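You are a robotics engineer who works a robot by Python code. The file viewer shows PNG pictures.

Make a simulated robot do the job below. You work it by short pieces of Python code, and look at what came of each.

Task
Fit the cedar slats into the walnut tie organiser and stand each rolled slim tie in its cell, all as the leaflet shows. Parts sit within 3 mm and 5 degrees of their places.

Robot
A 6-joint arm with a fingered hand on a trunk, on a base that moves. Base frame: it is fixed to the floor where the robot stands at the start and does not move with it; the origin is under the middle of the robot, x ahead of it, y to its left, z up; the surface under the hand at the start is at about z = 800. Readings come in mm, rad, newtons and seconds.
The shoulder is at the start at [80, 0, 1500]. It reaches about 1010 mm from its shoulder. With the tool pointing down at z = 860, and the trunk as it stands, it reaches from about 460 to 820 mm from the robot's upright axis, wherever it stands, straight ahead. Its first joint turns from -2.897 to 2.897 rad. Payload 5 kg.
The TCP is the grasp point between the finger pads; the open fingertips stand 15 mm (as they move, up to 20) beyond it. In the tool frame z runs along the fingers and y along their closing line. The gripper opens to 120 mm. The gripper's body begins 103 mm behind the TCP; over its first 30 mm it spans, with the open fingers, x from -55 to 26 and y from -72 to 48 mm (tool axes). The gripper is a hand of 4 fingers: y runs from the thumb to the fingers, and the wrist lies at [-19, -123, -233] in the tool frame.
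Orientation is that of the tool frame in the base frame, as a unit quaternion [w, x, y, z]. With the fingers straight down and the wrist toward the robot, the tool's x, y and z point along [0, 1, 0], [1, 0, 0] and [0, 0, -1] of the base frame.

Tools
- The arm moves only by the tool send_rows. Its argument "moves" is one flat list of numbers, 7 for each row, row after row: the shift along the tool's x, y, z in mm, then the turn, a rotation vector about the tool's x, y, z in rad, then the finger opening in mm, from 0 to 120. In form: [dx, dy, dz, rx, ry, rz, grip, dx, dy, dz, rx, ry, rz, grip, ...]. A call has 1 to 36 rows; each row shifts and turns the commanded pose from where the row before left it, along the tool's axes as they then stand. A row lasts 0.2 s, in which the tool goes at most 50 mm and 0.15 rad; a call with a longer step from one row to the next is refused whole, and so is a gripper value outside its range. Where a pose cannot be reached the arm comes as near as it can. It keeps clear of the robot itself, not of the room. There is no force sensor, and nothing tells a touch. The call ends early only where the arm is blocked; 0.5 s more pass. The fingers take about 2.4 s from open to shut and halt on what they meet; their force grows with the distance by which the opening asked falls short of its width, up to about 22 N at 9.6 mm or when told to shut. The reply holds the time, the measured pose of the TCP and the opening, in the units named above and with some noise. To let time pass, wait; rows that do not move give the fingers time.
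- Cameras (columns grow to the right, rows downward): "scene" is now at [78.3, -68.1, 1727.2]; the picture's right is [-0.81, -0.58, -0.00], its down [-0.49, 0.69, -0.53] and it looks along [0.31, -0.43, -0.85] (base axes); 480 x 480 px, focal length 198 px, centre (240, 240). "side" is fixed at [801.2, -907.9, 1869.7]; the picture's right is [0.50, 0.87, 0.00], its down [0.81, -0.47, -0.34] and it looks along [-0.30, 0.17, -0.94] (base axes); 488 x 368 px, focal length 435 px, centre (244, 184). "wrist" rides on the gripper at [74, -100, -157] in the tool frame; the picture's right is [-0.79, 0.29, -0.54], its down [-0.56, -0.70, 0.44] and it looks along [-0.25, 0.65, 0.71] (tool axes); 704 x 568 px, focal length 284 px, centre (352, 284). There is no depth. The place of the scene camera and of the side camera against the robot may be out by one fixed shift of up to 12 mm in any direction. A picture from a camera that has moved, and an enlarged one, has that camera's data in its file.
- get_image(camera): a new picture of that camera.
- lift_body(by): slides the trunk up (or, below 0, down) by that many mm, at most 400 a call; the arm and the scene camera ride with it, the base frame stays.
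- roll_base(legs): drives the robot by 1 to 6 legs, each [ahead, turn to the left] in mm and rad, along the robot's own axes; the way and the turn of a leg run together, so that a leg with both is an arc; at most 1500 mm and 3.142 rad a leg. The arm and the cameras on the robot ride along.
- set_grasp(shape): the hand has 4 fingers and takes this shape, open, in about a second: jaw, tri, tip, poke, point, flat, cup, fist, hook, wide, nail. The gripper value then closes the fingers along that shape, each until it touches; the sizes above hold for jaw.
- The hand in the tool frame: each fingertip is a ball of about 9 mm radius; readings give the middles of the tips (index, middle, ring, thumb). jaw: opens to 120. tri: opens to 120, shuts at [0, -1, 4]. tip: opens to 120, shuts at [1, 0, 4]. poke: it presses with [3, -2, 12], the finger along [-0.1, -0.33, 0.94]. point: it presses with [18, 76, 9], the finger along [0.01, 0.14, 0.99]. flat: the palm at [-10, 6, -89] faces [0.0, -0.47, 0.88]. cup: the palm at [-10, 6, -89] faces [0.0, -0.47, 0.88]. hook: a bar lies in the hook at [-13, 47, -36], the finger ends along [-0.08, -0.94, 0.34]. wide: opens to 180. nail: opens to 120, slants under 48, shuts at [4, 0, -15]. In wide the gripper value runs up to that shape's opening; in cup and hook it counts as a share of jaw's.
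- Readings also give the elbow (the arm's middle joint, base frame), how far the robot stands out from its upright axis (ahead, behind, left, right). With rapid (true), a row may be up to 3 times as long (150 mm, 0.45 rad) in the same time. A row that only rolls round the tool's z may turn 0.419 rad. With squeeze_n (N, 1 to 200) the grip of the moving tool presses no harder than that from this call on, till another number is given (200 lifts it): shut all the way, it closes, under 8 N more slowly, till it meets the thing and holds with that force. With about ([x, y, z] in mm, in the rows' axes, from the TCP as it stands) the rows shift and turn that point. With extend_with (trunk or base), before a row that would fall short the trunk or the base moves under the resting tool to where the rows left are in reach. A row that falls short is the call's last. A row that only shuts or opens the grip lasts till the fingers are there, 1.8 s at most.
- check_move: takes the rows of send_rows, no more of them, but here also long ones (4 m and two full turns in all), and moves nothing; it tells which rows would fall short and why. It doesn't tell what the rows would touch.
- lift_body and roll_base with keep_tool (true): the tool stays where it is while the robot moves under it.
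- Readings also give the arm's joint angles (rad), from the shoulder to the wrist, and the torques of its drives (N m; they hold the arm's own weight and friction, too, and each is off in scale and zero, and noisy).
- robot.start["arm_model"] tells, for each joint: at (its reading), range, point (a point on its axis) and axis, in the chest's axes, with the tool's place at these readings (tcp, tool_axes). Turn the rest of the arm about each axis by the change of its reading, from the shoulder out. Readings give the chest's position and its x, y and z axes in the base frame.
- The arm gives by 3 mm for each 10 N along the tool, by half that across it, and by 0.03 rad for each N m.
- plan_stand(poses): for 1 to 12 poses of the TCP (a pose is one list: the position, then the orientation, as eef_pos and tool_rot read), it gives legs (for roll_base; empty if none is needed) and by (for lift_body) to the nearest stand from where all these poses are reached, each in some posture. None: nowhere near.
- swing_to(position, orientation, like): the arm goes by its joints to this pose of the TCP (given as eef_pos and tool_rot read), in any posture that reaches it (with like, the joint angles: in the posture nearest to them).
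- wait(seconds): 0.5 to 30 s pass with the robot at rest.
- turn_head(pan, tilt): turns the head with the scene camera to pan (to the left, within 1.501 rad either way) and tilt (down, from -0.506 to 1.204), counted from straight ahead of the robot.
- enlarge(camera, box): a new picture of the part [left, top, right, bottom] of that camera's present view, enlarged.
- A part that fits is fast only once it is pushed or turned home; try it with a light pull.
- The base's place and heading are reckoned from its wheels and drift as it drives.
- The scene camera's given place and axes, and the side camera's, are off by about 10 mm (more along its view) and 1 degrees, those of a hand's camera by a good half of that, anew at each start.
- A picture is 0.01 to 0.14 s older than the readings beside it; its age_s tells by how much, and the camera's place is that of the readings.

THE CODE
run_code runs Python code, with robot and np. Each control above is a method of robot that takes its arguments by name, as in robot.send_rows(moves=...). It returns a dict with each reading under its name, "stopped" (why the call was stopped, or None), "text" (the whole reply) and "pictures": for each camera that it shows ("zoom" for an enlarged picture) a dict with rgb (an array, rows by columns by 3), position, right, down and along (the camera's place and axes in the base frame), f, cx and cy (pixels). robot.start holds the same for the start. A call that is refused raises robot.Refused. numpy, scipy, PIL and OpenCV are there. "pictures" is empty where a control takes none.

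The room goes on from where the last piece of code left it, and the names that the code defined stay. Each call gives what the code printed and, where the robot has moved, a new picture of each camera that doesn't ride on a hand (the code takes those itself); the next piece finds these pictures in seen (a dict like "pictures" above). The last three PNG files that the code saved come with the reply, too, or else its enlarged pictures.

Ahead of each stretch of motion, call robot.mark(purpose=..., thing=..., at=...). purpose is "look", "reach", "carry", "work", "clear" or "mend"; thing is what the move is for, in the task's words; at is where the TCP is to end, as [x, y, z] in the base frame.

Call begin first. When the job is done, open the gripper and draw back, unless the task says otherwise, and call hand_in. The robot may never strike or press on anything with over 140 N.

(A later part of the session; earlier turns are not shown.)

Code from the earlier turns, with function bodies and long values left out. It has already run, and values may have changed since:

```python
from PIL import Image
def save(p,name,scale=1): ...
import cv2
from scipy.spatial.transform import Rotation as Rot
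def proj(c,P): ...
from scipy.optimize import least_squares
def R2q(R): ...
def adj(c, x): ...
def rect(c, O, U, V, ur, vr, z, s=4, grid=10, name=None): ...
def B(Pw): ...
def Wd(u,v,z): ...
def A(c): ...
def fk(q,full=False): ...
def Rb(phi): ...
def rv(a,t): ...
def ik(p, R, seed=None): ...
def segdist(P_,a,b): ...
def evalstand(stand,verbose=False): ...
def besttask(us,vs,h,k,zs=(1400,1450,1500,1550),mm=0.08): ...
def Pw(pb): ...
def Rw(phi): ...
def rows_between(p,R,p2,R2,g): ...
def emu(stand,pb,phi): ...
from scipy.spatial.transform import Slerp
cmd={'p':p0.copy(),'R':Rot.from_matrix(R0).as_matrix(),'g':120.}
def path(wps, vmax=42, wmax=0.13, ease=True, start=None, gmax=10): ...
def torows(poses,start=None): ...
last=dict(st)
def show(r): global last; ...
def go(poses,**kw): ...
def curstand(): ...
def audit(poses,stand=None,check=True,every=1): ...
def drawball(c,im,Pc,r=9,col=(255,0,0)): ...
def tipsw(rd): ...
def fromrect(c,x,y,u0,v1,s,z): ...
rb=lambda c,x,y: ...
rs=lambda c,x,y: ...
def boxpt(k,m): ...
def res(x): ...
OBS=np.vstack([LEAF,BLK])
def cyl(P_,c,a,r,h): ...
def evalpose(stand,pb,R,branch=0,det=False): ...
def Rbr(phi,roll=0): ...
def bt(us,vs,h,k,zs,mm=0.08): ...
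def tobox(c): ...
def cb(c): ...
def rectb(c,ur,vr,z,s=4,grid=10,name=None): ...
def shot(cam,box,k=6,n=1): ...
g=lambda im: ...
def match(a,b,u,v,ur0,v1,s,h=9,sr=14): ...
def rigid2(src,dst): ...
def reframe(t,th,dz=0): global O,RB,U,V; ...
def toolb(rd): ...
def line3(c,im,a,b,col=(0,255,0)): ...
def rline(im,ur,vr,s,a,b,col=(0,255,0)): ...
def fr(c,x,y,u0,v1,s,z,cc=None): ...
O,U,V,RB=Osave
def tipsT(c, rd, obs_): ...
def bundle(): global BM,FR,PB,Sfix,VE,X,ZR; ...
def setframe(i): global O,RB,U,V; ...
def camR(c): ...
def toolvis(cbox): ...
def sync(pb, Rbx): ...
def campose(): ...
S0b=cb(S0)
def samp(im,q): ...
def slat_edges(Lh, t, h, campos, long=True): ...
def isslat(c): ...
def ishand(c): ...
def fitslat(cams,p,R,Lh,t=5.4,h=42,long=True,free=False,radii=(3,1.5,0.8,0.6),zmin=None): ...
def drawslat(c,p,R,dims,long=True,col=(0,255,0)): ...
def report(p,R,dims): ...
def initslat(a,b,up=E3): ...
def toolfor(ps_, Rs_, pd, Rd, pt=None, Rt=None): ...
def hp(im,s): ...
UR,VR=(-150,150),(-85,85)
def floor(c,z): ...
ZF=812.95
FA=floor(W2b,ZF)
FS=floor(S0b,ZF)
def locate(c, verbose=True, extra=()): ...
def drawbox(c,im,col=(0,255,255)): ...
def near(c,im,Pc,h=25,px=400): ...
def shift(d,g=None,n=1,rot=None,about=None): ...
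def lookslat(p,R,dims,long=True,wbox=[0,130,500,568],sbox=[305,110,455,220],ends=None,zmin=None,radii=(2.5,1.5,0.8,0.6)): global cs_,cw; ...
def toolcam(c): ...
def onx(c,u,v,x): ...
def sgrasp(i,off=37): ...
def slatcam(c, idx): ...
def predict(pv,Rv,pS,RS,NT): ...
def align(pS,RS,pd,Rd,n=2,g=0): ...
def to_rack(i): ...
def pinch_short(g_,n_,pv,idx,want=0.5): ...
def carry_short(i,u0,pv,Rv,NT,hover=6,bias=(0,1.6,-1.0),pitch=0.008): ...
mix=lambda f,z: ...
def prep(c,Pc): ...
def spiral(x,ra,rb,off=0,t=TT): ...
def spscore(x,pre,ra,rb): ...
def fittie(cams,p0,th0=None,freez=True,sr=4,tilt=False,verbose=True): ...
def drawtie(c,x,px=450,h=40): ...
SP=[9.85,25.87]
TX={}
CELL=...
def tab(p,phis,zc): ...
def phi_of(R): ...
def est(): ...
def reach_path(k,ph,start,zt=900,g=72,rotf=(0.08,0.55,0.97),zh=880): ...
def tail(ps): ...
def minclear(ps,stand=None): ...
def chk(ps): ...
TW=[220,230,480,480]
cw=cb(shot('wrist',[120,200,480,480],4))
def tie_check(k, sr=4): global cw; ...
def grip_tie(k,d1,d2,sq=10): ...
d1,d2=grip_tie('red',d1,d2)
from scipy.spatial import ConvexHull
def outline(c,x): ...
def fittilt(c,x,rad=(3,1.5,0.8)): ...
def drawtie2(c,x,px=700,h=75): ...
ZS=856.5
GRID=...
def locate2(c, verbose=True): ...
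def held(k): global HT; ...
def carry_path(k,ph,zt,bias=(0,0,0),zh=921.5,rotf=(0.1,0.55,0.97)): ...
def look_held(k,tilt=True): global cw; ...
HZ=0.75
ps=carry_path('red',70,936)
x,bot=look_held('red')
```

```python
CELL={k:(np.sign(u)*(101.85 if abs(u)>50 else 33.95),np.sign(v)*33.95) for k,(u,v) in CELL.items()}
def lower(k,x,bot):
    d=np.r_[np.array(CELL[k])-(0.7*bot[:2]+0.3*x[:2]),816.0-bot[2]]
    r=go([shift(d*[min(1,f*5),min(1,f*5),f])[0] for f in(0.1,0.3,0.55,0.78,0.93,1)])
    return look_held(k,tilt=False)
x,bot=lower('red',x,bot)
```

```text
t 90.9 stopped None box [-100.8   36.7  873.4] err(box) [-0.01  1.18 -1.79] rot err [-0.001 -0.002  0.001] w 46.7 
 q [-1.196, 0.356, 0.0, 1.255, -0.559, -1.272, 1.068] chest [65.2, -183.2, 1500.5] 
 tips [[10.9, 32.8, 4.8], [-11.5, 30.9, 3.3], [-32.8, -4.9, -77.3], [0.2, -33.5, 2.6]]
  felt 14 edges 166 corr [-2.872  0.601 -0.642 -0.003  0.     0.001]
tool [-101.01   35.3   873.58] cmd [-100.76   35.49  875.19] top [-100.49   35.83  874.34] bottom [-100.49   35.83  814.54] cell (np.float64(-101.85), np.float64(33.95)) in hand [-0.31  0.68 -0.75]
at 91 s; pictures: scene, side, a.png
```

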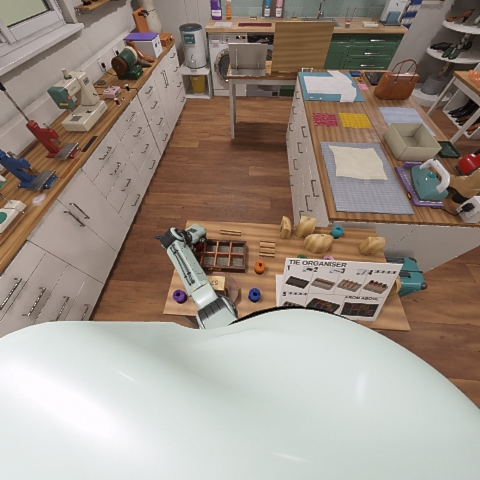

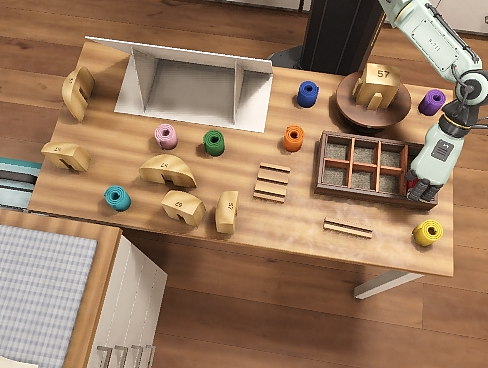

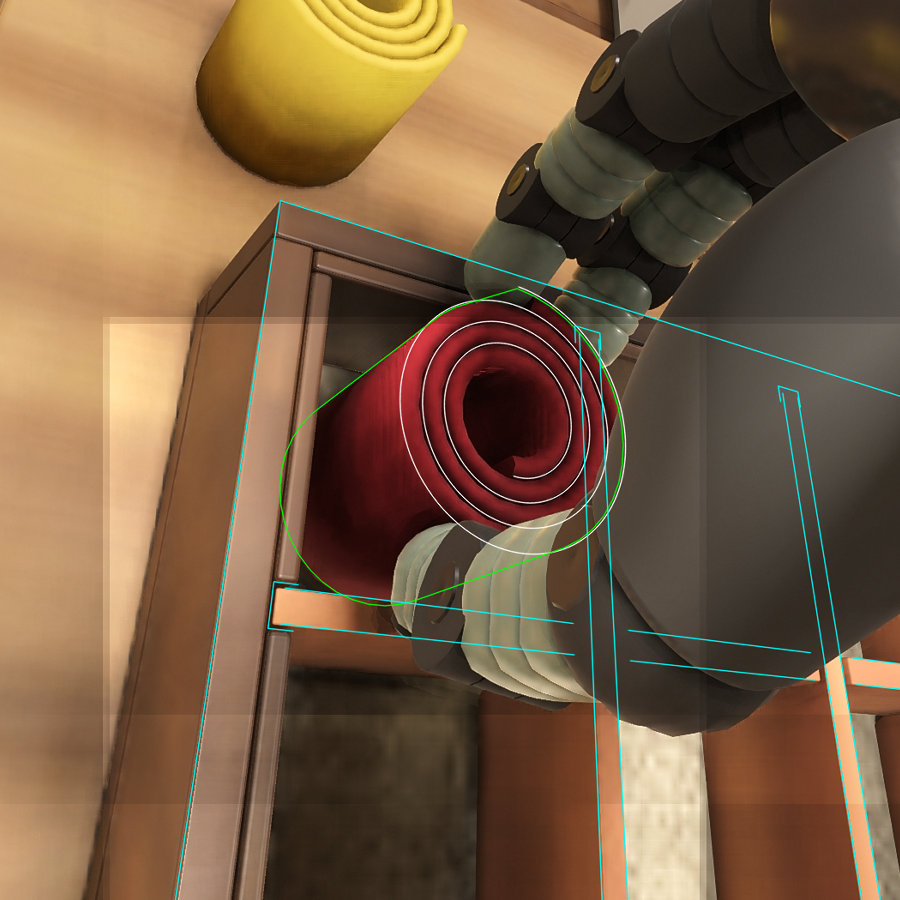

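```python
def setdown(k,x,off,gain=0.75):
    e=np.array(CELL[k])-(x[:2]+off); dz=812.4-(x[2]-59.8)
    d=np.r_[e*gain,dz]; print('last step',d.round(2))
    r=go(shift(d*[1,1,0.3])+shift(d)); return look_held(k,tilt=False)
off=np.array([-0.45,-0.2])
x,bot=setdown('red',x,off)
```

```text
last step [-0.68 -1.26 -2.14]
t 91.6 stopped None box [-101.8   33.4  871.4] err(box) [-0.31 -0.8  -1.65] rot err [-0.001 -0.002  0.001] w 46.7 
 q [-1.197, 0.353, 0.0, 1.253, -0.559, -1.271, 1.073] chest [65.2, -183.1, 1500.5] 
 tips [[10.9, 32.8, 4.8], [-11.5, 30.9, 3.3], [-32.8, -4.9, -77.3], [0.2, -33.5, 2.6]]
  felt 13 edges 162 corr [-1.926  0.443 -0.109 -0.001  0.001  0.003]
tool [-101.54   33.57  871.86] cmd [-101.44   34.23  873.05] top [-100.88   34.24  872.61] bottom [-100.88   34.24  812.81] cell (np.float64(-101.85), np.float64(33.95)) in hand [-0.4   0.85 -0.75]
at 92 s; pictures: scene, side, a.png
```

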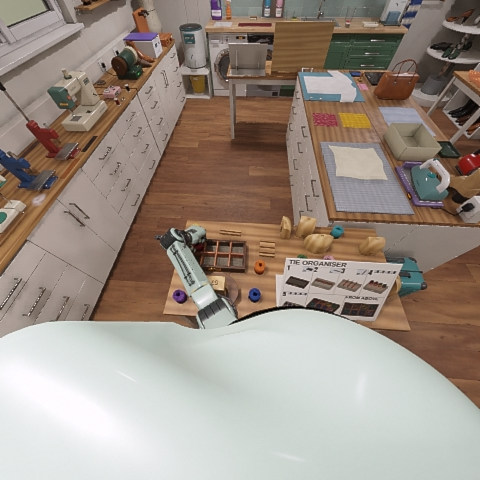

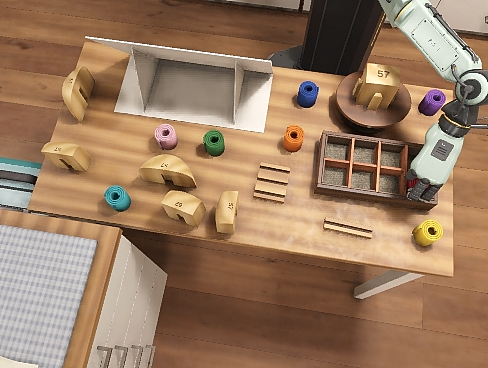

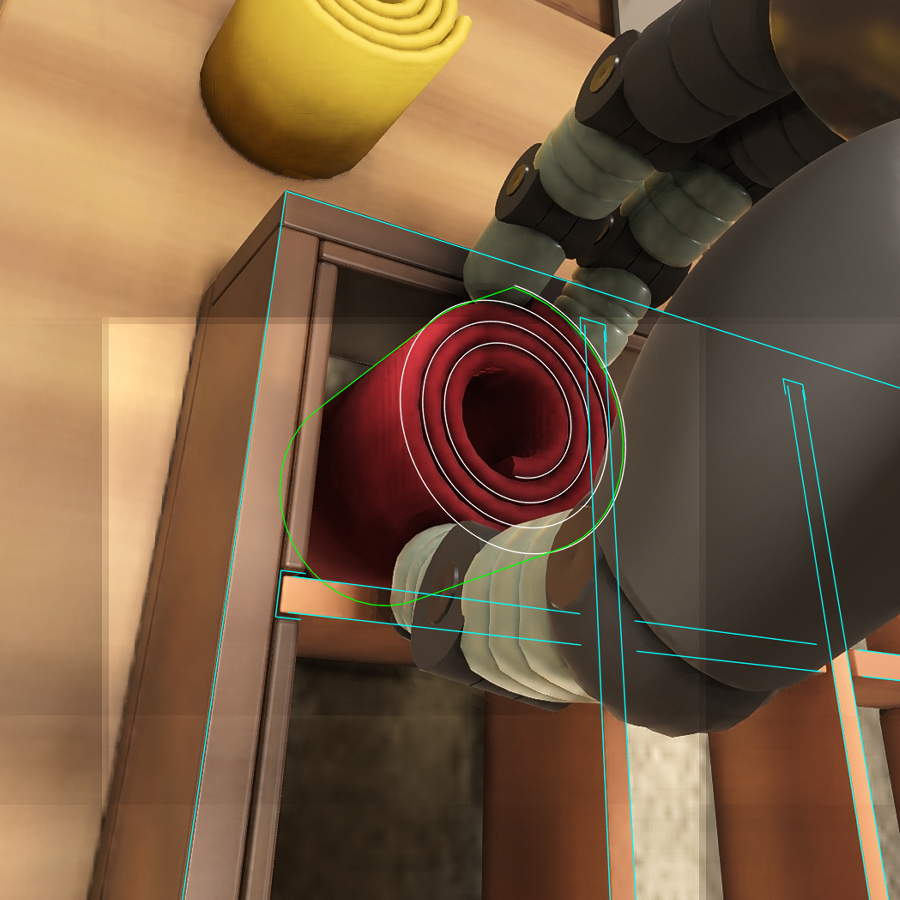

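```python
def release(k,g=60):
    up=shift((0,0,0),g=g)+shift((0,0,7),g=g)+shift((0,0,21),g=g)
    return up
def next_tie(k0,k,ph,g=60,**kw):
    up=release(k0,g); ps=reach_path(k,ph,tail(up),**kw); chk(up+ps); return up,ps
def run_next(k0,k,up,ps):
    robot.mark(purpose='clear',thing=k0+' tie',at=[float(x) for x in up[-1][0]])
    r=go(up)
    robot.mark(purpose='reach',thing=k+' tie',at=[float(x) for x in Pw((*TX[k][:2],860))])
    r=go(ps)
    return tie_check(k)
PLACED={}
def check_cells(keys):
    cs_=cb(shot('side',[305,110,455,220])); tiles=[]
    for k in keys:
        x=fittie([cs_],(*CELL[k],872.3),None,sr=3,verbose=False); sc=spscore(x,[prep(cs_,x[:3])],*SP); PLACED[k]=x
        print(k,'off cell',(x[:2]-CELL[k]).round(2),'score',round(sc,2)); tiles.append(drawtie(cs_,x,300,45))
    Image.fromarray(np.hstack(tiles)).save('c.png')
up,ps=next_tie('red','orange',55,zt=902)
d1,d2=run_next('red','orange',up,ps)
check_cells(['red'])
```

```text
(51, 'hand', 'joint margin', np.float64(0.61), 'rows', 14) every row is in reach
t 93.5 stopped None box [-101.4   34.3  890.6] err(box) [-0.    0.09 -3.45] rot err [-0.001 -0.002  0.001] w 59.6 
 q [-1.197, 0.351, 0.0, 1.311, -0.55, -1.318, 1.042] chest [65.1, -183.1, 1500.5] 
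 tips [[12.2, 38.3, 4.7], [-11.4, 39.2, 5.1], [-33.3, -8.6, -66.5], [0.2, -41.0, 3.7]]
t 96.2 stopped None box [218.  -53.1 878.6] err(box) [-1.67 -0.51 -1.4 ] rot err [-0.001 -0.004  0.005] w 70.4 
 q [-0.618, -0.106, 0.0, 1.85, -0.414, -1.241, 0.709] chest [65.3, -183.1, 1500.5] 
 tips [[11.5, 44.6, 5.0], [-11.6, 45.4, 3.6], [-33.3, -8.6, -66.5], [0.2, -46.5, 2.7]]
  views [([220.81, -53.11, 860.98, 2.45], np.float64(0.99))] -> [220.81 -53.11 860.98   2.45] 0
tie from TCP by wrist camera [  0.82  -0.87 -19.1 ]  by readings [  0.69   0.1  -19.1 ]
red off cell [0.6  0.09] score 0.98
at 96 s; pictures: scene, side, a.png, c.png
```

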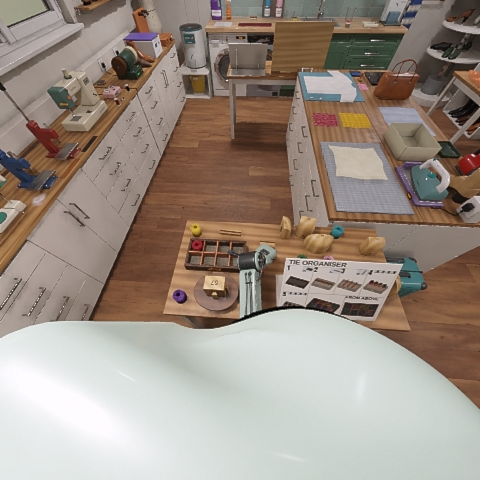

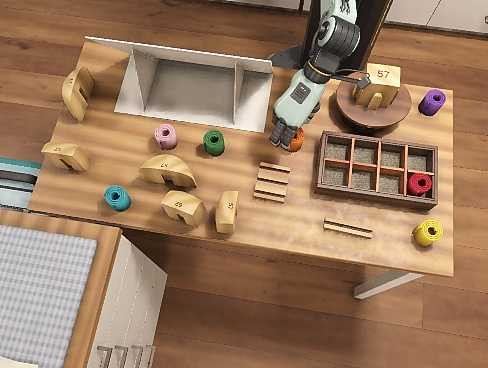

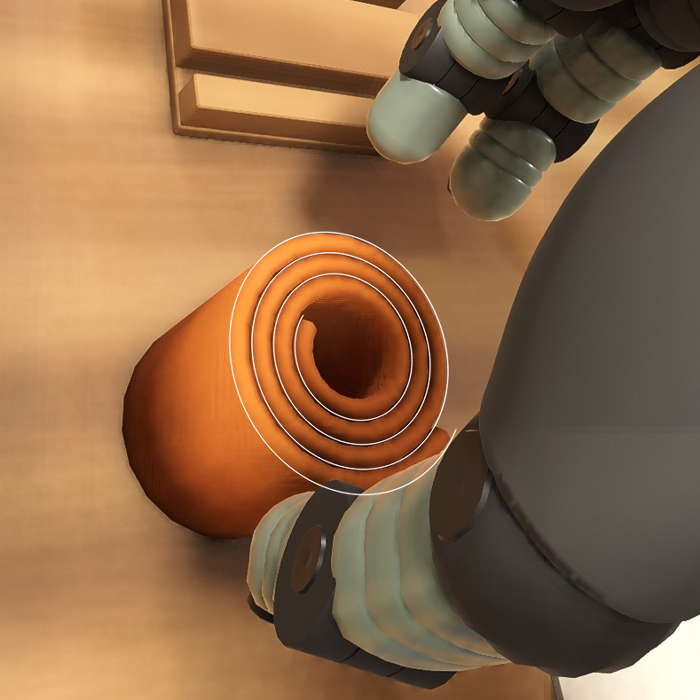

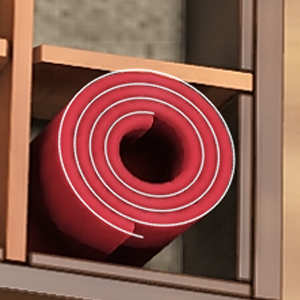

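```python
def take_and_carry(k,d1,d2,ph,zt,**kw):
    global HZ
    d1,d2=grip_tie(k,d1,d2)
    assert 42<last['gripper_width']<56 and np.linalg.norm(d1[:2])<3.5
    HZ=d2[2]; x=held(k); Image.fromarray(drawtie2(cw,x)).save('b.png')
    pe,Re=est(); sync(np.r_[TX[k][:2]-0.5*(d1[:2]+d2[:2]),pe[2]],Re)
    ps=carry_path(k,ph,zt,**kw); chk(ps); m=minclear(ps); assert not isinstance(m[0],str) and m[0]>20
    robot.mark(purpose='carry',thing=k+' tie',at=[float(x) for x in Pw((*CELL[k],871.5))])
    r=go(ps); assert not r['stopped']
    return look_held(k)
x,bot=take_and_carry('orange',d1,d2,60,936)
```

```text
t 97.3 stopped None box [220.5 -52.1 859.3] err(box) [ 0.01  0.91 -1.1 ] rot err [ 0.    -0.006  0.005] w 63.1 
 q [-0.614, -0.106, 0.0, 1.794, -0.421, -1.189, 0.728] chest [65.1, -183.2, 1500.5] 
 tips [[11.2, 40.6, 5.6], [-10.8, 41.2, 5.5], [-33.3, -8.6, -66.5], [0.0, -40.3, 3.9]]
t 98.8 stopped None box [220.6 -52.1 859.4] err(box) [ 0.15  0.9  -1.  ] rot err [ 0.    -0.006  0.005] w 46.7 
 q [-0.614, -0.106, 0.0, 1.796, -0.421, -1.189, 0.728] chest [65.0, -183.2, 1500.5] 
 tips [[10.7, 32.0, 4.4], [-11.1, 30.6, 5.5], [-33.7, -7.1, -72.1], [-0.6, -34.8, 2.3]]
  views [([222.54, -49.31, 861.27, 2.28], np.float64(0.92))] -> [222.54 -49.31 861.27   2.28] 0
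tie from TCP by wrist camera [ 0.24  1.57 -0.18]  by readings [-1.77 -1.04 -0.18]
  tilt [-0.009 -0.007] n 43
{'p': array([0.697, 1.423, 0.179]), 'th': np.float64(1.321440041661557), 'tilt0': array([ 0.003, -0.011, -0.   ])}
(52, 'hand', 'joint margin', np.float64(0.51), 'rows', 11) every row is in reach
t 101.5 stopped None box [-35.   34.6 921.1] err(box) [-1.04  0.63 -0.4 ] rot err [ 0.001  0.002 -0.005] w 46.1 
 q [-1.115, 0.297, 0.0, 1.482, -0.567, -1.464, 1.066] chest [64.8, -183.4, 1500.5] 
 tips [[10.7, 32.0, 4.4], [-11.1, 30.6, 5.5], [-32.8, -5.0, -78.3], [0.5, -34.0, 2.7]]
  felt 46 edges 199 corr [-1.436  1.163  0.344 -0.003 -0.    -0.001]
  tilt [-0.006  0.006] n 44
tool [-34.82  34.33 921.45] cmd [-33.95  33.95 921.5 ] top [-34.92  35.79 921.26] bottom [-35.25  35.44 861.46] cell (np.float64(-33.95), np.float64(33.95)) in hand [0.83 1.21 0.18]
at 101 s; pictures: scene, side, b.png, a.png
```

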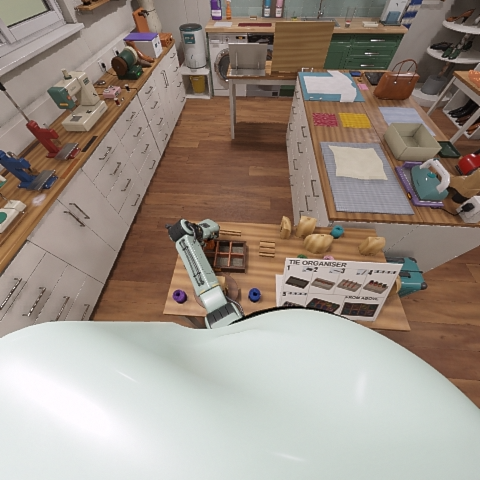

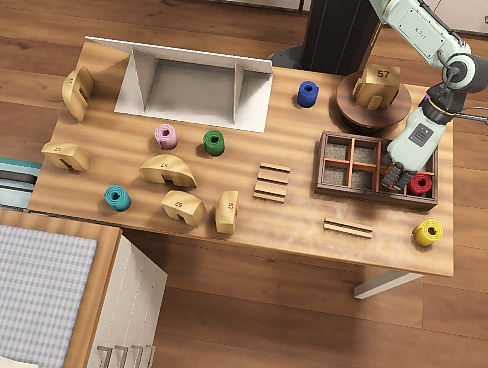

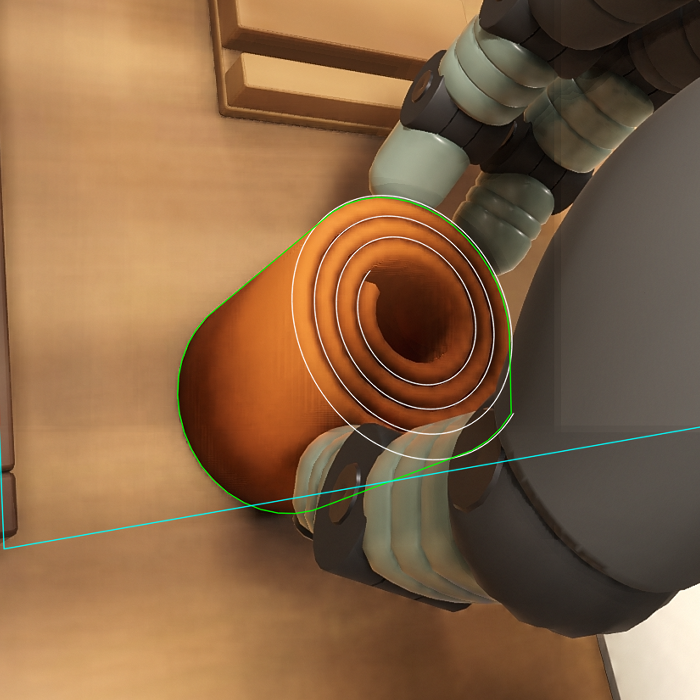

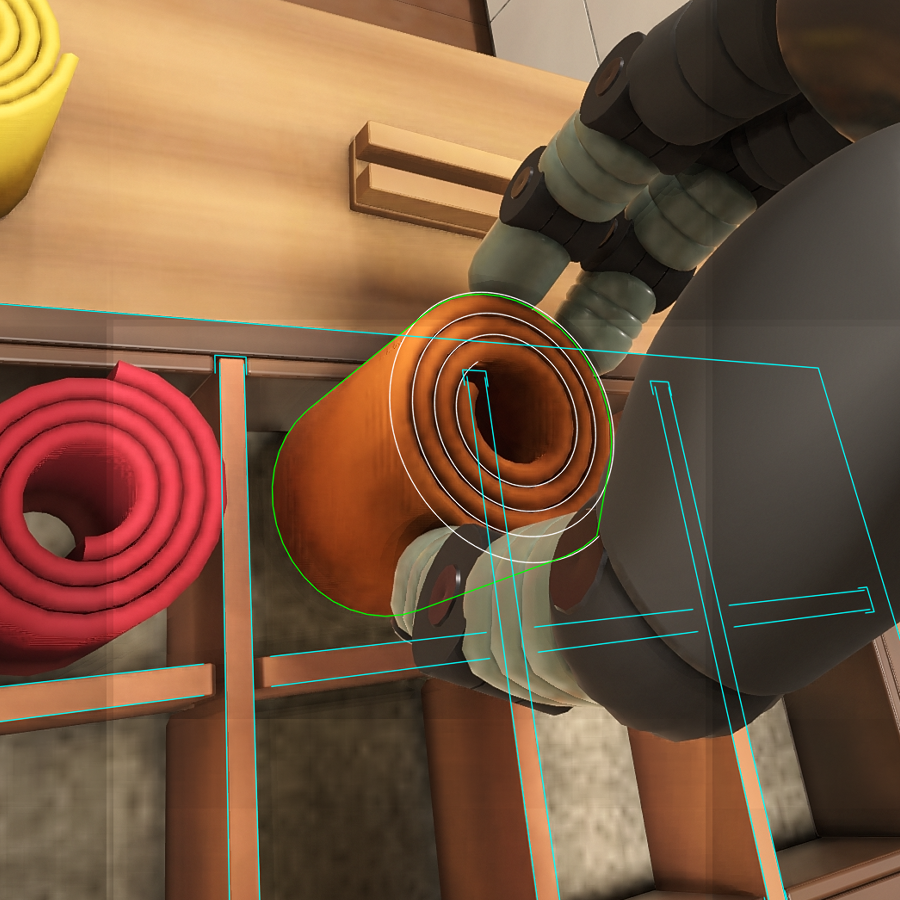

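```python
def put(k,x,bot):
    off=0.7*(bot[:2]-x[:2])
    x,bot=lower(k,x,bot)
    assert np.linalg.norm(x[:2]-CELL[k])<4 and 812<bot[2]<819
    return setdown(k,x,off)
x,bot=put('orange',x,bot)
```

```text
t 102.9 stopped None box [-32.   33.  876.5] err(box) [0.79 0.69 0.46] rot err [ 0.001  0.004 -0.007] w 46.1 
 q [-1.112, 0.284, 0.0, 1.368, -0.576, -1.356, 1.133] chest [65.3, -183.2, 1500.5] 
 tips [[10.7, 32.0, 4.4], [-11.1, 30.6, 5.5], [-32.8, -5.0, -78.3], [0.5, -34.0, 2.7]]
  felt 30 edges 176 corr [-1.234 -1.081 -0.778 -0.002  0.001 -0.   ]
tool [-32.13  32.71 876.82] cmd [-32.75  32.36 876.04] top [-32.39  34.26 876.63] bottom [-32.39  34.26 816.83] cell (np.float64(-33.95), np.float64(33.95)) in hand [1.   1.21 0.18]
last step [-1.   -0.05 -4.43]
t 103.6 stopped None box [-32.3  33.6 872.6] err(box) [1.49 1.27 1.  ] rot err [ 0.001  0.002 -0.005] w 46.1 
 q [-1.114, 0.288, 0.0, 1.351, -0.578, -1.346, 1.141] chest [65.4, -183.1, 1500.5] 
 tips [[10.7, 32.0, 4.4], [-11.1, 30.6, 5.5], [-32.8, -5.0, -78.3], [0.5, -34.0, 2.7]]
  felt 36 edges 162 corr [-1.684 -0.146 -1.99  -0.001  0.    -0.   ]
tool [-33.56  33.61 873.09] cmd [-33.75  32.31 871.6 ] top [-33.79  35.18 872.91] bottom [-33.79  35.18 813.11] cell (np.float64(-33.95), np.float64(33.95)) in hand [1.   1.24 0.18]
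at 104 s; pictures: scene, side, a.png
```

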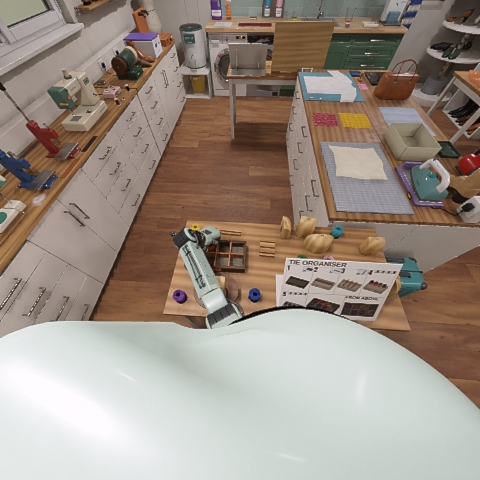

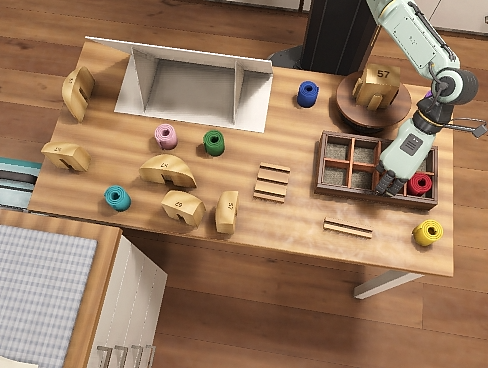

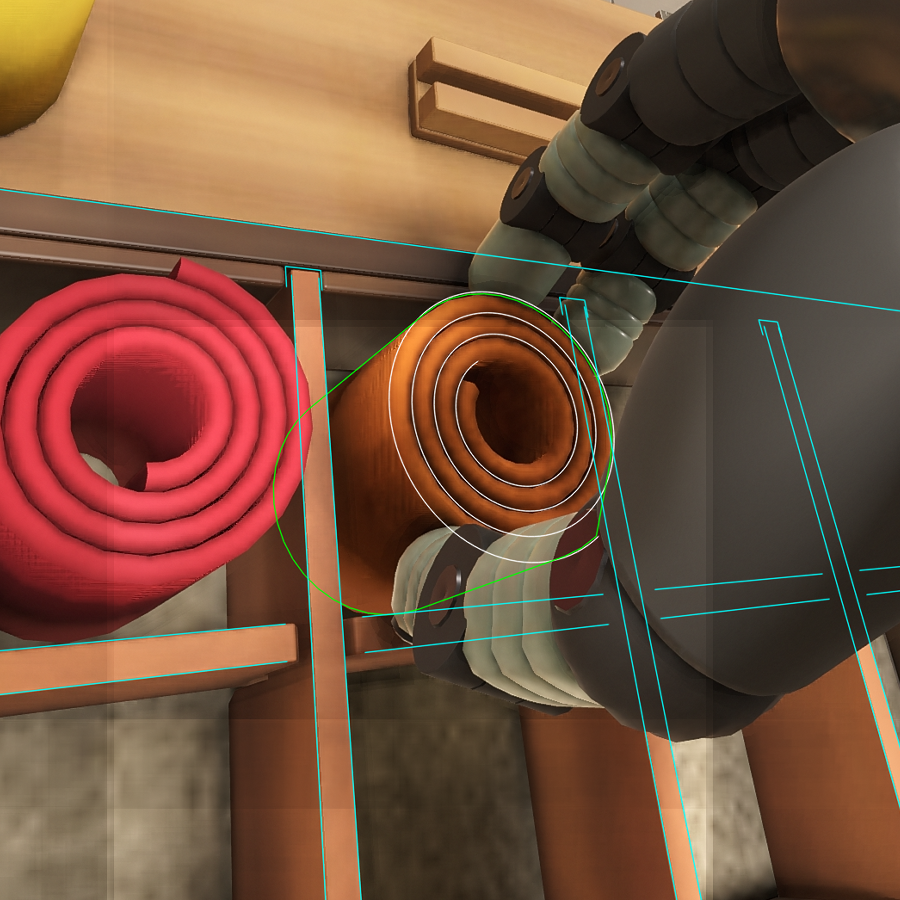

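```python
up,ps=next_tie('orange','yellow',98,zt=902)
d1,d2=run_next('orange','yellow',up,ps)
check_cells(['orange'])
```

```text
(83, 'f2', 'joint margin', np.float64(0.51), 'rows', 10) every row is in reach
t 105.4 stopped None box [-33.5  32.6 895. ] err(box) [0.25 0.26 2.4 ] rot err [ 0.003  0.003 -0.005] w 59.1 
 q [-1.114, 0.284, 0.0, 1.415, -0.572, -1.396, 1.11] chest [65.0, -183.1, 1500.5] 
 tips [[12.2, 37.3, 4.2], [-11.4, 39.2, 5.7], [-32.8, -8.5, -66.4], [0.5, -39.3, 2.3]]
t 107.3 stopped None box [-130.9  147.6  878.7] err(box) [ 2.53  0.52 -1.3 ] rot err [ 0.002  0.004 -0.008] w 70.8 
 q [-1.04, 0.618, 0.0, 0.834, -0.283, -0.855, 0.483] chest [65.6, -184.6, 1499.2] 
 tips [[10.1, 45.0, 5.3], [-11.2, 44.7, 5.5], [-33.6, -8.6, -65.2], [-0.7, -45.9, 3.3]]
  views [([-131.38, 147.68, 860.68, 3.12], np.float64(1.0))] -> [-131.38  147.68  860.68    3.12] 0
tie from TCP by wrist camera [ -0.56   0.35 -19.39]  by readings [ -2.6   -0.4  -19.39]
orange off cell [-0.27  0.95] score 0.99
at 107 s; pictures: scene, side, a.png, c.png
```

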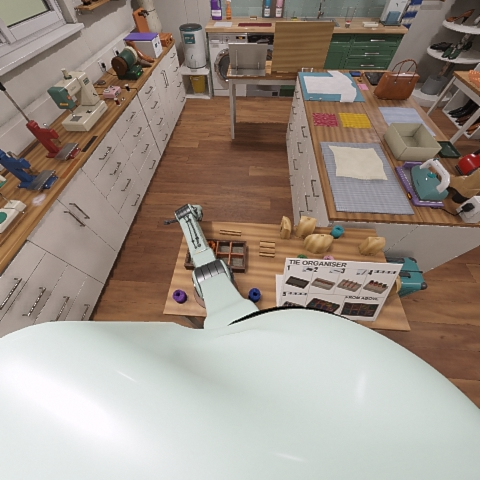

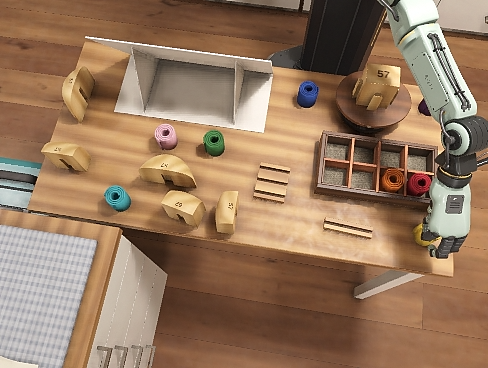

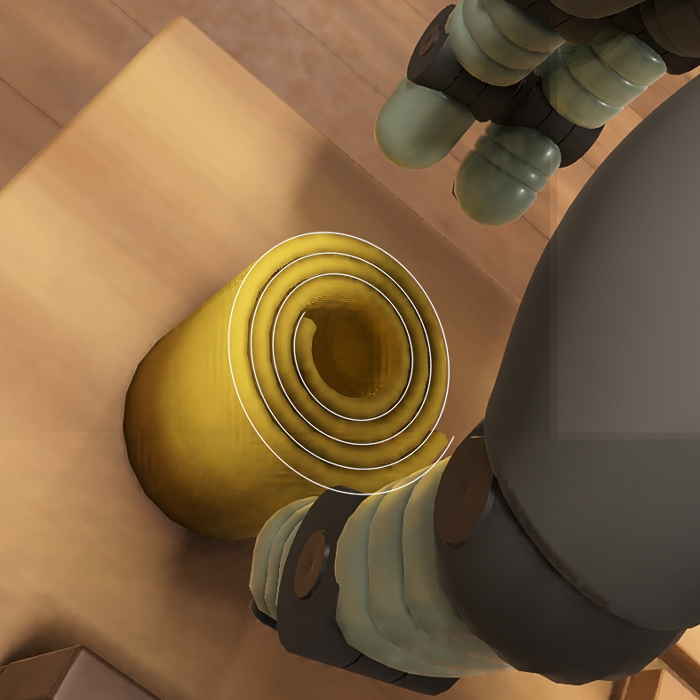

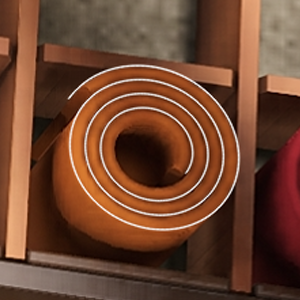

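```python
d2=0.5*(d1+d2)
x,bot=take_and_carry('yellow',d1,d2,92,950)
```

```text
t 108.2 stopped None box [-134.3  149.7  859.3] err(box) [ 0.11  2.47 -0.81] rot err [ 0.004  0.005 -0.01 ] w 63.0 
 q [-1.04, 0.646, 0.0, 0.721, -0.305, -0.773, 0.518] chest [65.8, -184.7, 1499.2] 
 tips [[10.9, 40.9, 4.8], [-11.0, 41.0, 5.3], [-32.5, -8.6, -66.4], [0.9, -42.0, 2.4]]
t 109.7 stopped None box [-134.2  149.6  859.1] err(box) [ 0.23  2.31 -1.01] rot err [ 0.002  0.004 -0.01 ] w 46.7 
 q [-1.04, 0.646, 0.0, 0.723, -0.305, -0.775, 0.518] chest [65.8, -184.8, 1499.2] 
 tips [[11.8, 32.0, 5.0], [-11.1, 30.8, 4.5], [-33.3, -7.9, -70.7], [-0.2, -33.8, 4.5]]
  views [([-132.21, 148.71, 860.47, 2.86], np.float64(0.93))] -> [-132.21  148.71  860.47    2.86] 0
tie from TCP by wrist camera [-0.1   0.54  0.42]  by readings [-0.31 -1.81  0.42]
  tilt [ 0.01  -0.005] n 43
{'p': array([ 0.089,  0.534, -0.416]), 'th': np.float64(1.1135564572539944), 'tilt0': array([-0.009, -0.006, -0.   ])}
(103, 'f1', 'joint margin', np.float64(0.5), 'rows', 10) every row is in reach
t 112.2 stopped None box [ 33.   34.2 922.5] err(box) [-0.99  0.3   1.  ] rot err [ 0.004 -0.002  0.006] w 46.1 
 q [-0.85, 0.138, 0.0, 1.702, -0.168, -1.211, 0.269] chest [66.1, -184.8, 1499.2] 
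 tips [[12.2, 30.8, 4.8], [-11.1, 30.8, 4.5], [-33.5, -5.6, -78.3], [-0.2, -33.8, 4.5]]
  felt 65 edges 349 corr [-0.698  1.982 -0.064  0.003 -0.002  0.004]
  tilt [ 0.012 -0.013] n 42
tool [ 34.97  34.01 922.87] cmd [ 33.95  33.95 921.5 ] top [ 34.72  34.45 923.29] bottom [ 35.52  35.16 863.5 ] cell (np.float64(33.95), np.float64(33.95)) in hand [ 0.23  0.45 -0.42]
at 112 s; pictures: scene, side, b.png, a.png
```

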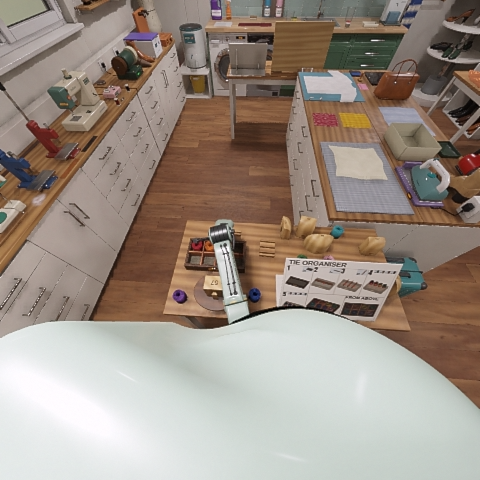

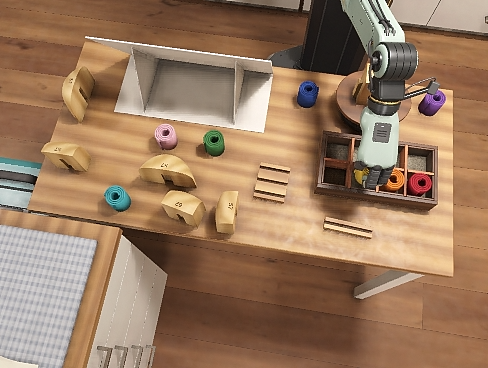

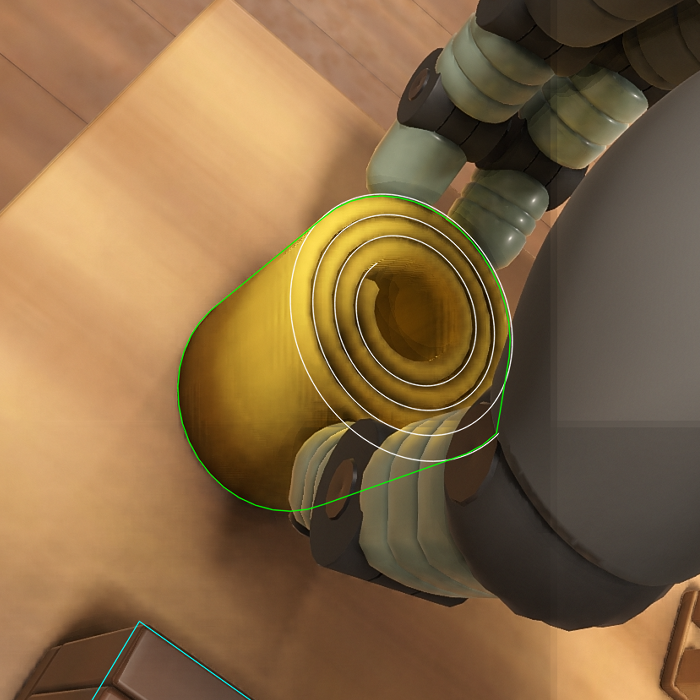

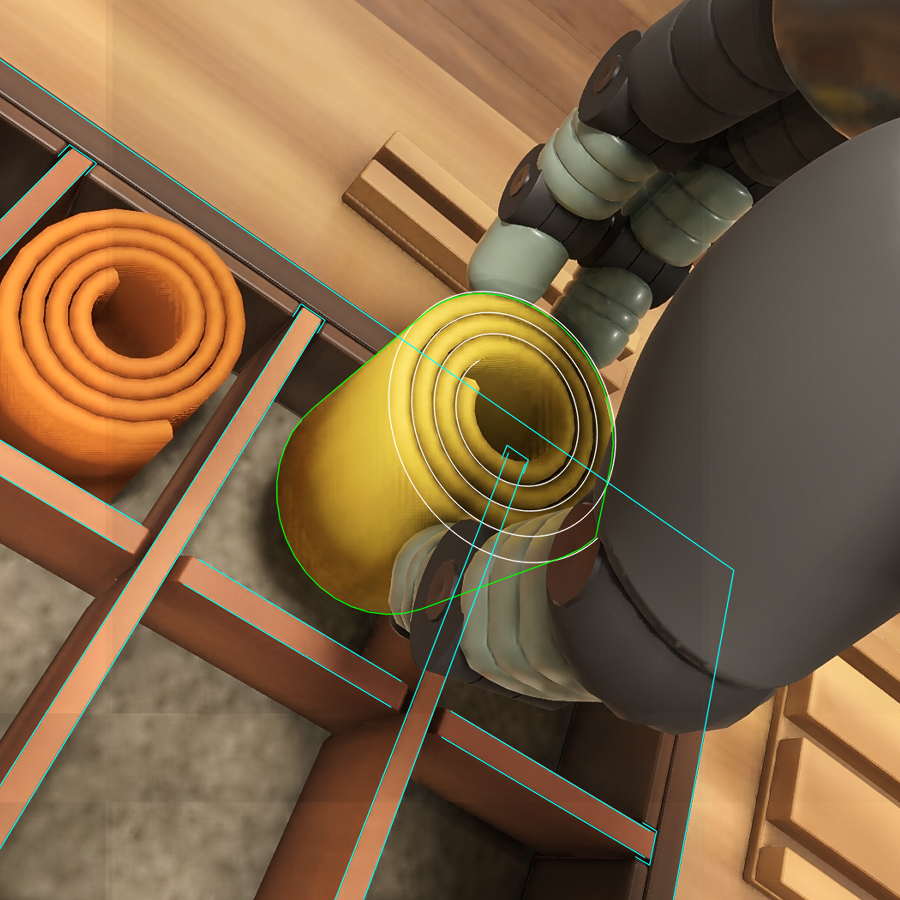

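```python
x,bot=put('yellow',x,bot)
```

```text
t 113.8 stopped None box [ 33.5  35.2 875.3] err(box) [0.87 2.23 1.3 ] rot err [ 0.001 -0.003  0.006] w 46.1 
 q [-0.853, 0.129, 0.0, 1.571, -0.18, -1.077, 0.297] chest [65.8, -184.7, 1499.2] 
 tips [[12.2, 30.8, 4.8], [-11.1, 30.8, 4.5], [-33.5, -5.6, -78.3], [-0.2, -33.8, 4.5]]
  felt 61 edges 326 corr [-0.094  0.765 -1.431  0.    -0.002  0.005]
tool [ 33.7   34.3  875.07] cmd [ 32.62  32.95 874.  ] top [ 33.45  34.77 875.49] bottom [ 33.45  34.77 815.69] cell (np.float64(33.95), np.float64(33.95)) in hand [ 0.23  0.49 -0.42]
last step [-0.04 -0.99 -3.29]
t 114.7 stopped None box [ 32.   34.8 871.1] err(box) [-0.55  2.81  0.39] rot err [ 0.004 -0.002  0.006] w 46.1 
 q [-0.855, 0.127, 0.0, 1.566, -0.183, -1.07, 0.302] chest [65.8, -184.9, 1499.2] 
 tips [[12.2, 30.8, 4.8], [-11.1, 30.8, 4.5], [-33.5, -5.6, -78.3], [-0.2, -33.8, 4.5]]
  felt 63 edges 311 corr [-0.91   0.945 -0.67   0.001 -0.001  0.003]
tool [ 32.6   33.62 872.53] cmd [ 32.57  31.96 870.71] top [ 32.36  34.08 872.95] bottom [ 32.36  34.08 813.15] cell (np.float64(33.95), np.float64(33.95)) in hand [ 0.22  0.48 -0.42]
at 115 s; pictures: scene, side, a.png
```

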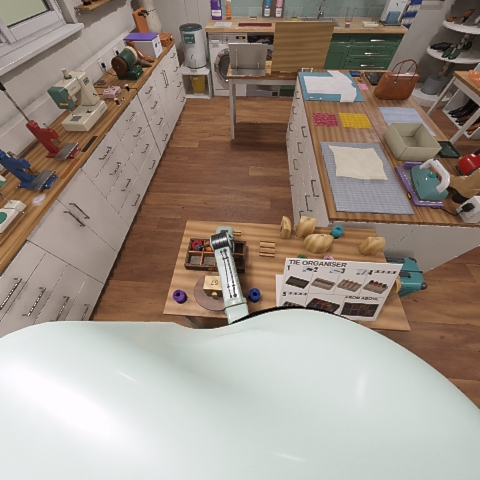

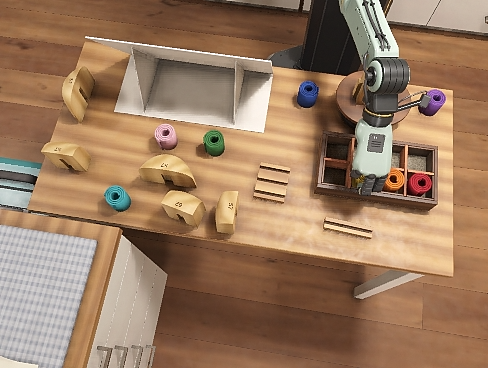

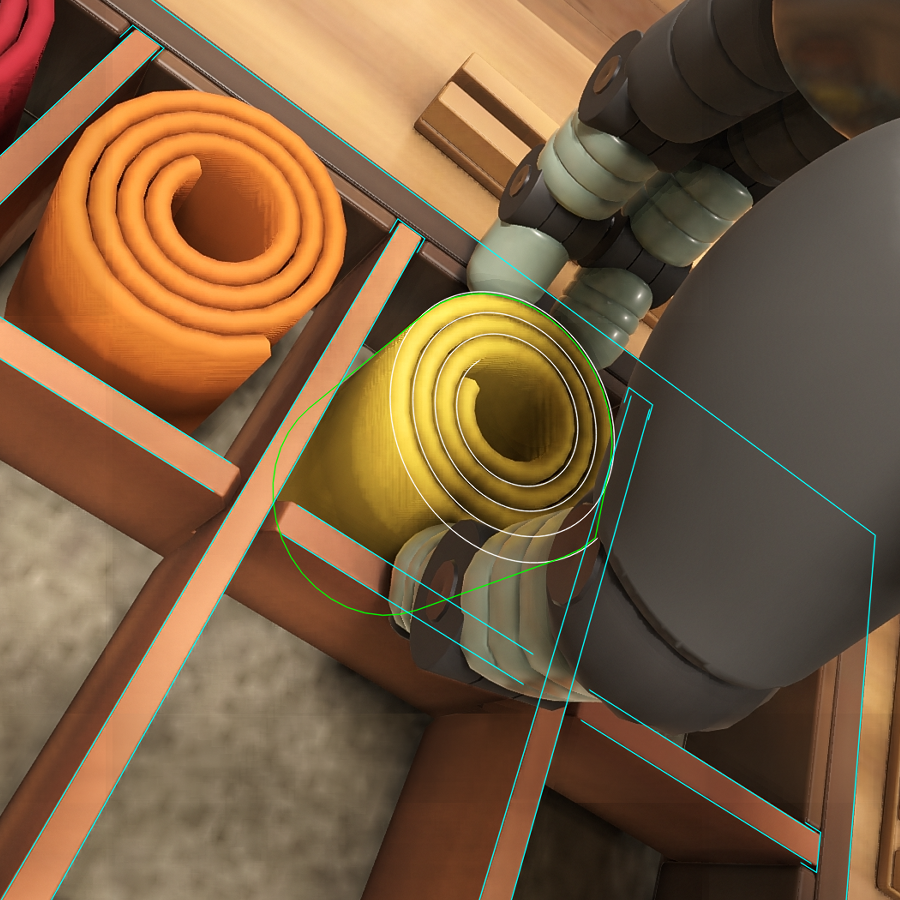

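```python
a=rectb(S0b,(290,720),(-130,250),800.4,1.8,20); b=rectb(S0b,(290,720),(-130,250),903,1.8,20)
Image.fromarray(np.hstack([a,b])).save('a.png')
cs=curstand()
for k,phis in(('green',range(-55,-29,5)),('pink',range(-45,-14,5))):
    for zc in(1520,1535,1550,1558):
        out=[]
        for ph in phis:
            e=evalpose(cs[:3]+(zc,),(*TX[k][:2],859.5),Rb(ph)); out.append((ph,None if e is None else (int(e[2]),round(float(e[0][3]),2))))
        print(k,zc,out)
```

```text
green 1520 [(-55, (41, 0.59)), (-50, (32, 0.69)), (-45, (24, 0.77)), (-40, (18, 0.85)), (-35, (13, 0.91)), (-30, (9, 0.98))]
green 1535 [(-55, (44, 0.44)), (-50, (44, 0.58)), (-45, (35, 0.68)), (-40, (27, 0.76)), (-35, (21, 0.84)), (-30, (16, 0.91))]
green 1550 [(-55, None), (-50, (44, 0.4)), (-45, (44, 0.56)), (-40, (38, 0.66)), (-35, (30, 0.75)), (-30, (24, 0.83))]
green 1558 [(-55, None), (-50, None), (-45, (44, 0.47)), (-40, (45, 0.6)), (-35, (35, 0.7)), (-30, (28, 0.78))]
pink 1520 [(-45, None), (-40, (55, 0.38)), (-35, (36, 0.56)), (-30, (25, 0.68)), (-25, (16, 0.77)), (-20, (9, 0.85)), (-15, (3, 0.91))]
pink 1535 [(-45, None), (-40, None), (-35, (54, 0.38)), (-30, (37, 0.56)), (-25, (26, 0.67)), (-20, (17, 0.76)), (-15, (11, 0.84))]
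pink 1550 [(-45, None), (-40, None), (-35, None), (-30, (53, 0.37)), (-25, (37, 0.55)), (-20, (27, 0.66)), (-15, (19, 0.75))]
pink 1558 [(-45, None), (-40, None), (-35, None), (-30, None), (-25, (45, 0.46)), (-20, (32, 0.6)), (-15, (23, 0.7))]
at 115 s; pictures: a.png
```

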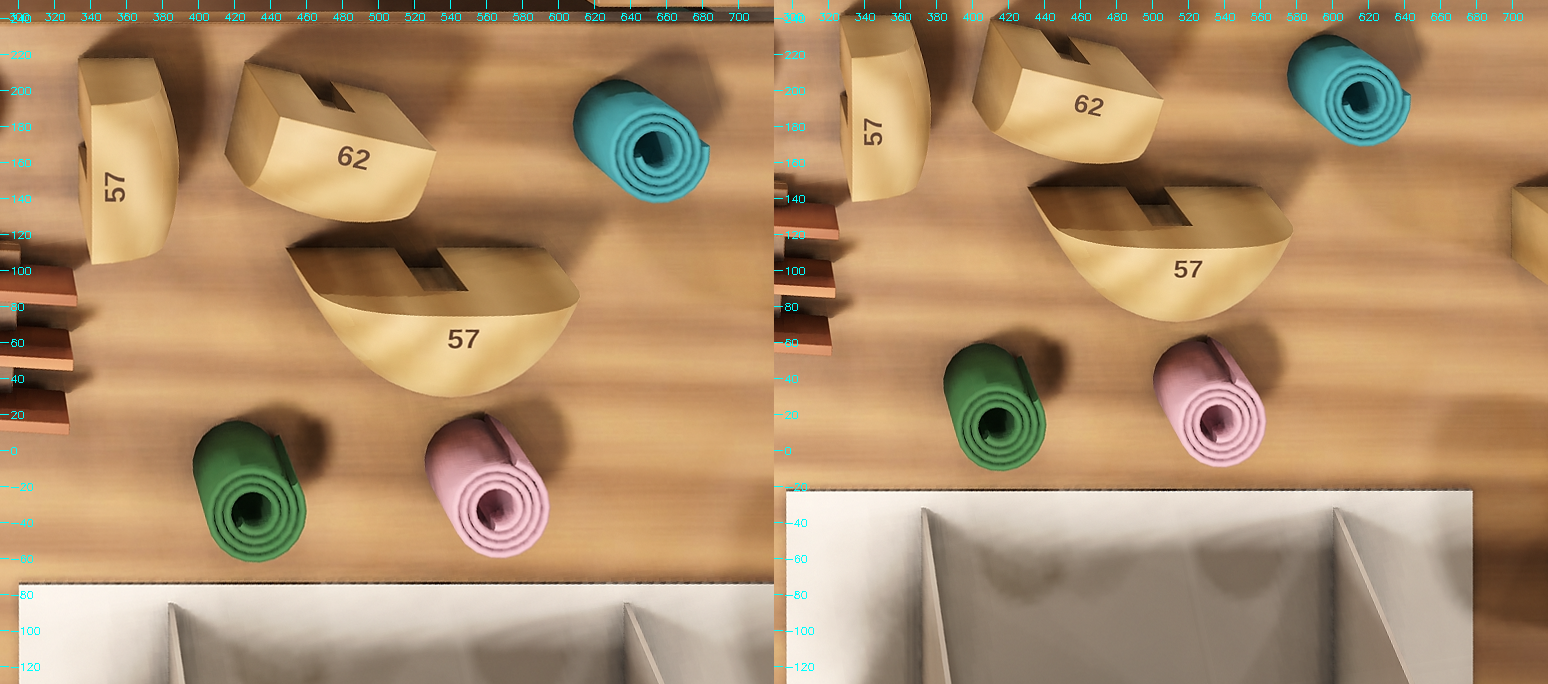

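```python
def boxpts(u0,u1,v0,v1,z1):
    uu,vv,zz=np.meshgrid(np.arange(u0,u1+1,(u1-u0)/10),np.arange(v0,v1+1,(v1-v0)/6),np.linspace(840,z1,5)); return np.stack([uu.ravel(),vv.ravel(),zz.ravel()],1)
HAT=np.vstack([boxpts(450,592,58,113,904),boxpts(415,507,150,217,919),boxpts(333,385,125,218,904),boxpts(715,830,60,115,904)])
def handclear(ps,held=False):
    m=1e9; O2=np.vstack([HAT,OBS])
    for p,R,g in ps:
        pb=B(p);Rr=RB.T@R; T=lambda a: pb+Rr@np.array(a,float); y=(max(g,50) if held else g)/2+9.4
        c=[(segdist(O2,T([x,y,4]),T([x,y+32,-35]))-11).min() for x in(-11,11)]+[(segdist(O2,T([x,y+32,-35]),T([x,45,-95]))-12).min() for x in(-11,11)]
        c+=[(segdist(O2,T([-36,25,-50]),T([-40,40,-95]))-16).min(),(segdist(O2,T([0,-y,3]),T([0,-y-20,-56]))-13).min(),(segdist(O2,T([0,-y-20,-56]),T([0,-50,-110]))-24).min()]
        if held: c.append((segdist(O2,T([0,0,0]),T([0,0,60]))-29).min())
        m=min(m,min(c))
    return round(m)
up=release('yellow'); st_=tail(up); st_=dict(st_,p=st_['p']+[0,0,52])
ps=reach_path('green',-42,st_,zt=935,rotf=(0.08,0.62,1.0)); s2=cs[:3]+(cs[3]+52,)
print(minclear(ps,s2),handclear(ps))
for p,R,g in ps[::2]: 
    e=evalpose(s2,B(p),RB.T@R); print(B(p).round(),round(phi_of(R)),e[0].round(2),round(e[2]),e[4])
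```

```text
(47, 'f2', 'joint margin', np.float64(0.17), 'rows', 20) 45
[ 39.  31. 940.] 88 [-0.86  0.12  0.    1.63 -0.23 -1.14  0.38] 126 thumb
[ 70.  28. 935.] 73 [-0.87  0.11  0.    1.62 -0.39 -1.21  0.67] 124 thumb
[104.  25. 936.] 57 [-0.86  0.13  0.    1.61 -0.5  -1.32  0.91] 126 thumb
[140.  21. 937.] 42 [-0.84  0.16  0.    1.57 -0.58 -1.44  1.12] 135 thumb
[180.  17. 938.] 26 [-0.79  0.19  0.    1.52 -0.63 -1.56  1.31] 120 hand
[222.  13. 939.] 11 [-0.72  0.24  0.    1.46 -0.65 -1.67  1.48] 90 hand
[277.   8. 939.] -5 [-0.62  0.3   0.    1.38 -0.65 -1.75  1.63] 67 hand
[341.   1. 937.] -20 [-0.49  0.37  0.    1.26 -0.63 -1.8   1.77] 58 hand
[395.  -4. 935.] -36 [-0.38  0.47  0.    1.1  -0.59 -1.84  1.94] 53 hand
[420.  -7. 891.] -42 [-0.32  0.56  0.    0.82 -0.56 -1.71  2.1 ] 49 hand
at 115 s; pictures: none, as the robot has not moved
```

```python
robot.mark(purpose='clear',thing='yellow tie',at=[float(x) for x in st_['p']])
r=go(up)
robot.mark(purpose='reach',thing='green tie',at=[float(x) for x in Pw((*TX['green'][:2],860))])
z0=last['chest position'][2]
r=robot.lift_body(by=52); cmd['p']=cmd['p']+[0,0,r['chest position'][2]-z0]; show(r)
sync(*est())
ps=reach_path('green',-42,cmd,zt=935,rotf=(0.08,0.62,1.0),zh=882); chk(ps)
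t=robot.check_move(moves=torows(ps))['text']
if t.startswith('every'):
    r=go(ps); d1,d2=tie_check('green'); check_cells(['yellow']); save(shot('side',[120,40,330,220],4),'b.png')
```

```text
t 116.5 stopped None box [ 33.7  33.6 893.5] err(box) [1.17 1.63 1.79] rot err [ 0.004 -0.002  0.006] w 60.1 
 q [-0.853, 0.127, 0.0, 1.628, -0.176, -1.129, 0.288] chest [65.6, -184.7, 1499.2] 
 tips [[11.3, 38.9, 5.1], [-10.2, 39.5, 4.9], [-32.6, -8.1, -66.1], [-0.4, -39.6, 3.5]]
t 117.6 stopped None box [ 34.9  34.8 945.3] err(box) [2.37 2.86 2.89] rot err [ 0.004 -0.002  0.006] w 60.1 
 q [-0.852, 0.129, 0.0, 1.632, -0.175, -1.136, 0.284] chest [65.7, -184.0, 1549.9] 
 tips [[11.3, 38.9, 5.1], [-10.2, 39.5, 4.9], [-32.6, -8.1, -66.1], [-0.4, -39.6, 3.5]]
(47, 'f2', 'joint margin', np.float64(0.17), 'rows', 20) every row is in reach
t 122.0 stopped None box [419.7  -8.3 880.9] err(box) [-2.01 -1.37 -1.1 ] rot err [-0.004 -0.002 -0.004] w 71.9 
 q [-0.323, 0.579, 0.0, 0.756, -0.559, -1.676, 2.119] chest [66.0, -184.1, 1549.9] 
 tips [[12.1, 43.7, 5.1], [-11.0, 44.8, 4.9], [-32.6, -8.1, -66.1], [0.1, -45.6, 3.5]]
  views [([422.53, -9.32, 860.33, -2.25], np.float64(1.0))] -> [422.53  -9.32 860.33  -2.25] 0
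tie from TCP by wrist camera [  0.23  -1.32 -20.63]  by readings [  0.71   1.21 -20.63]
yellow off cell [-2.33  0.57] score 0.95
at 122 s; pictures: scene, side, a.png, c.png, b.png
```

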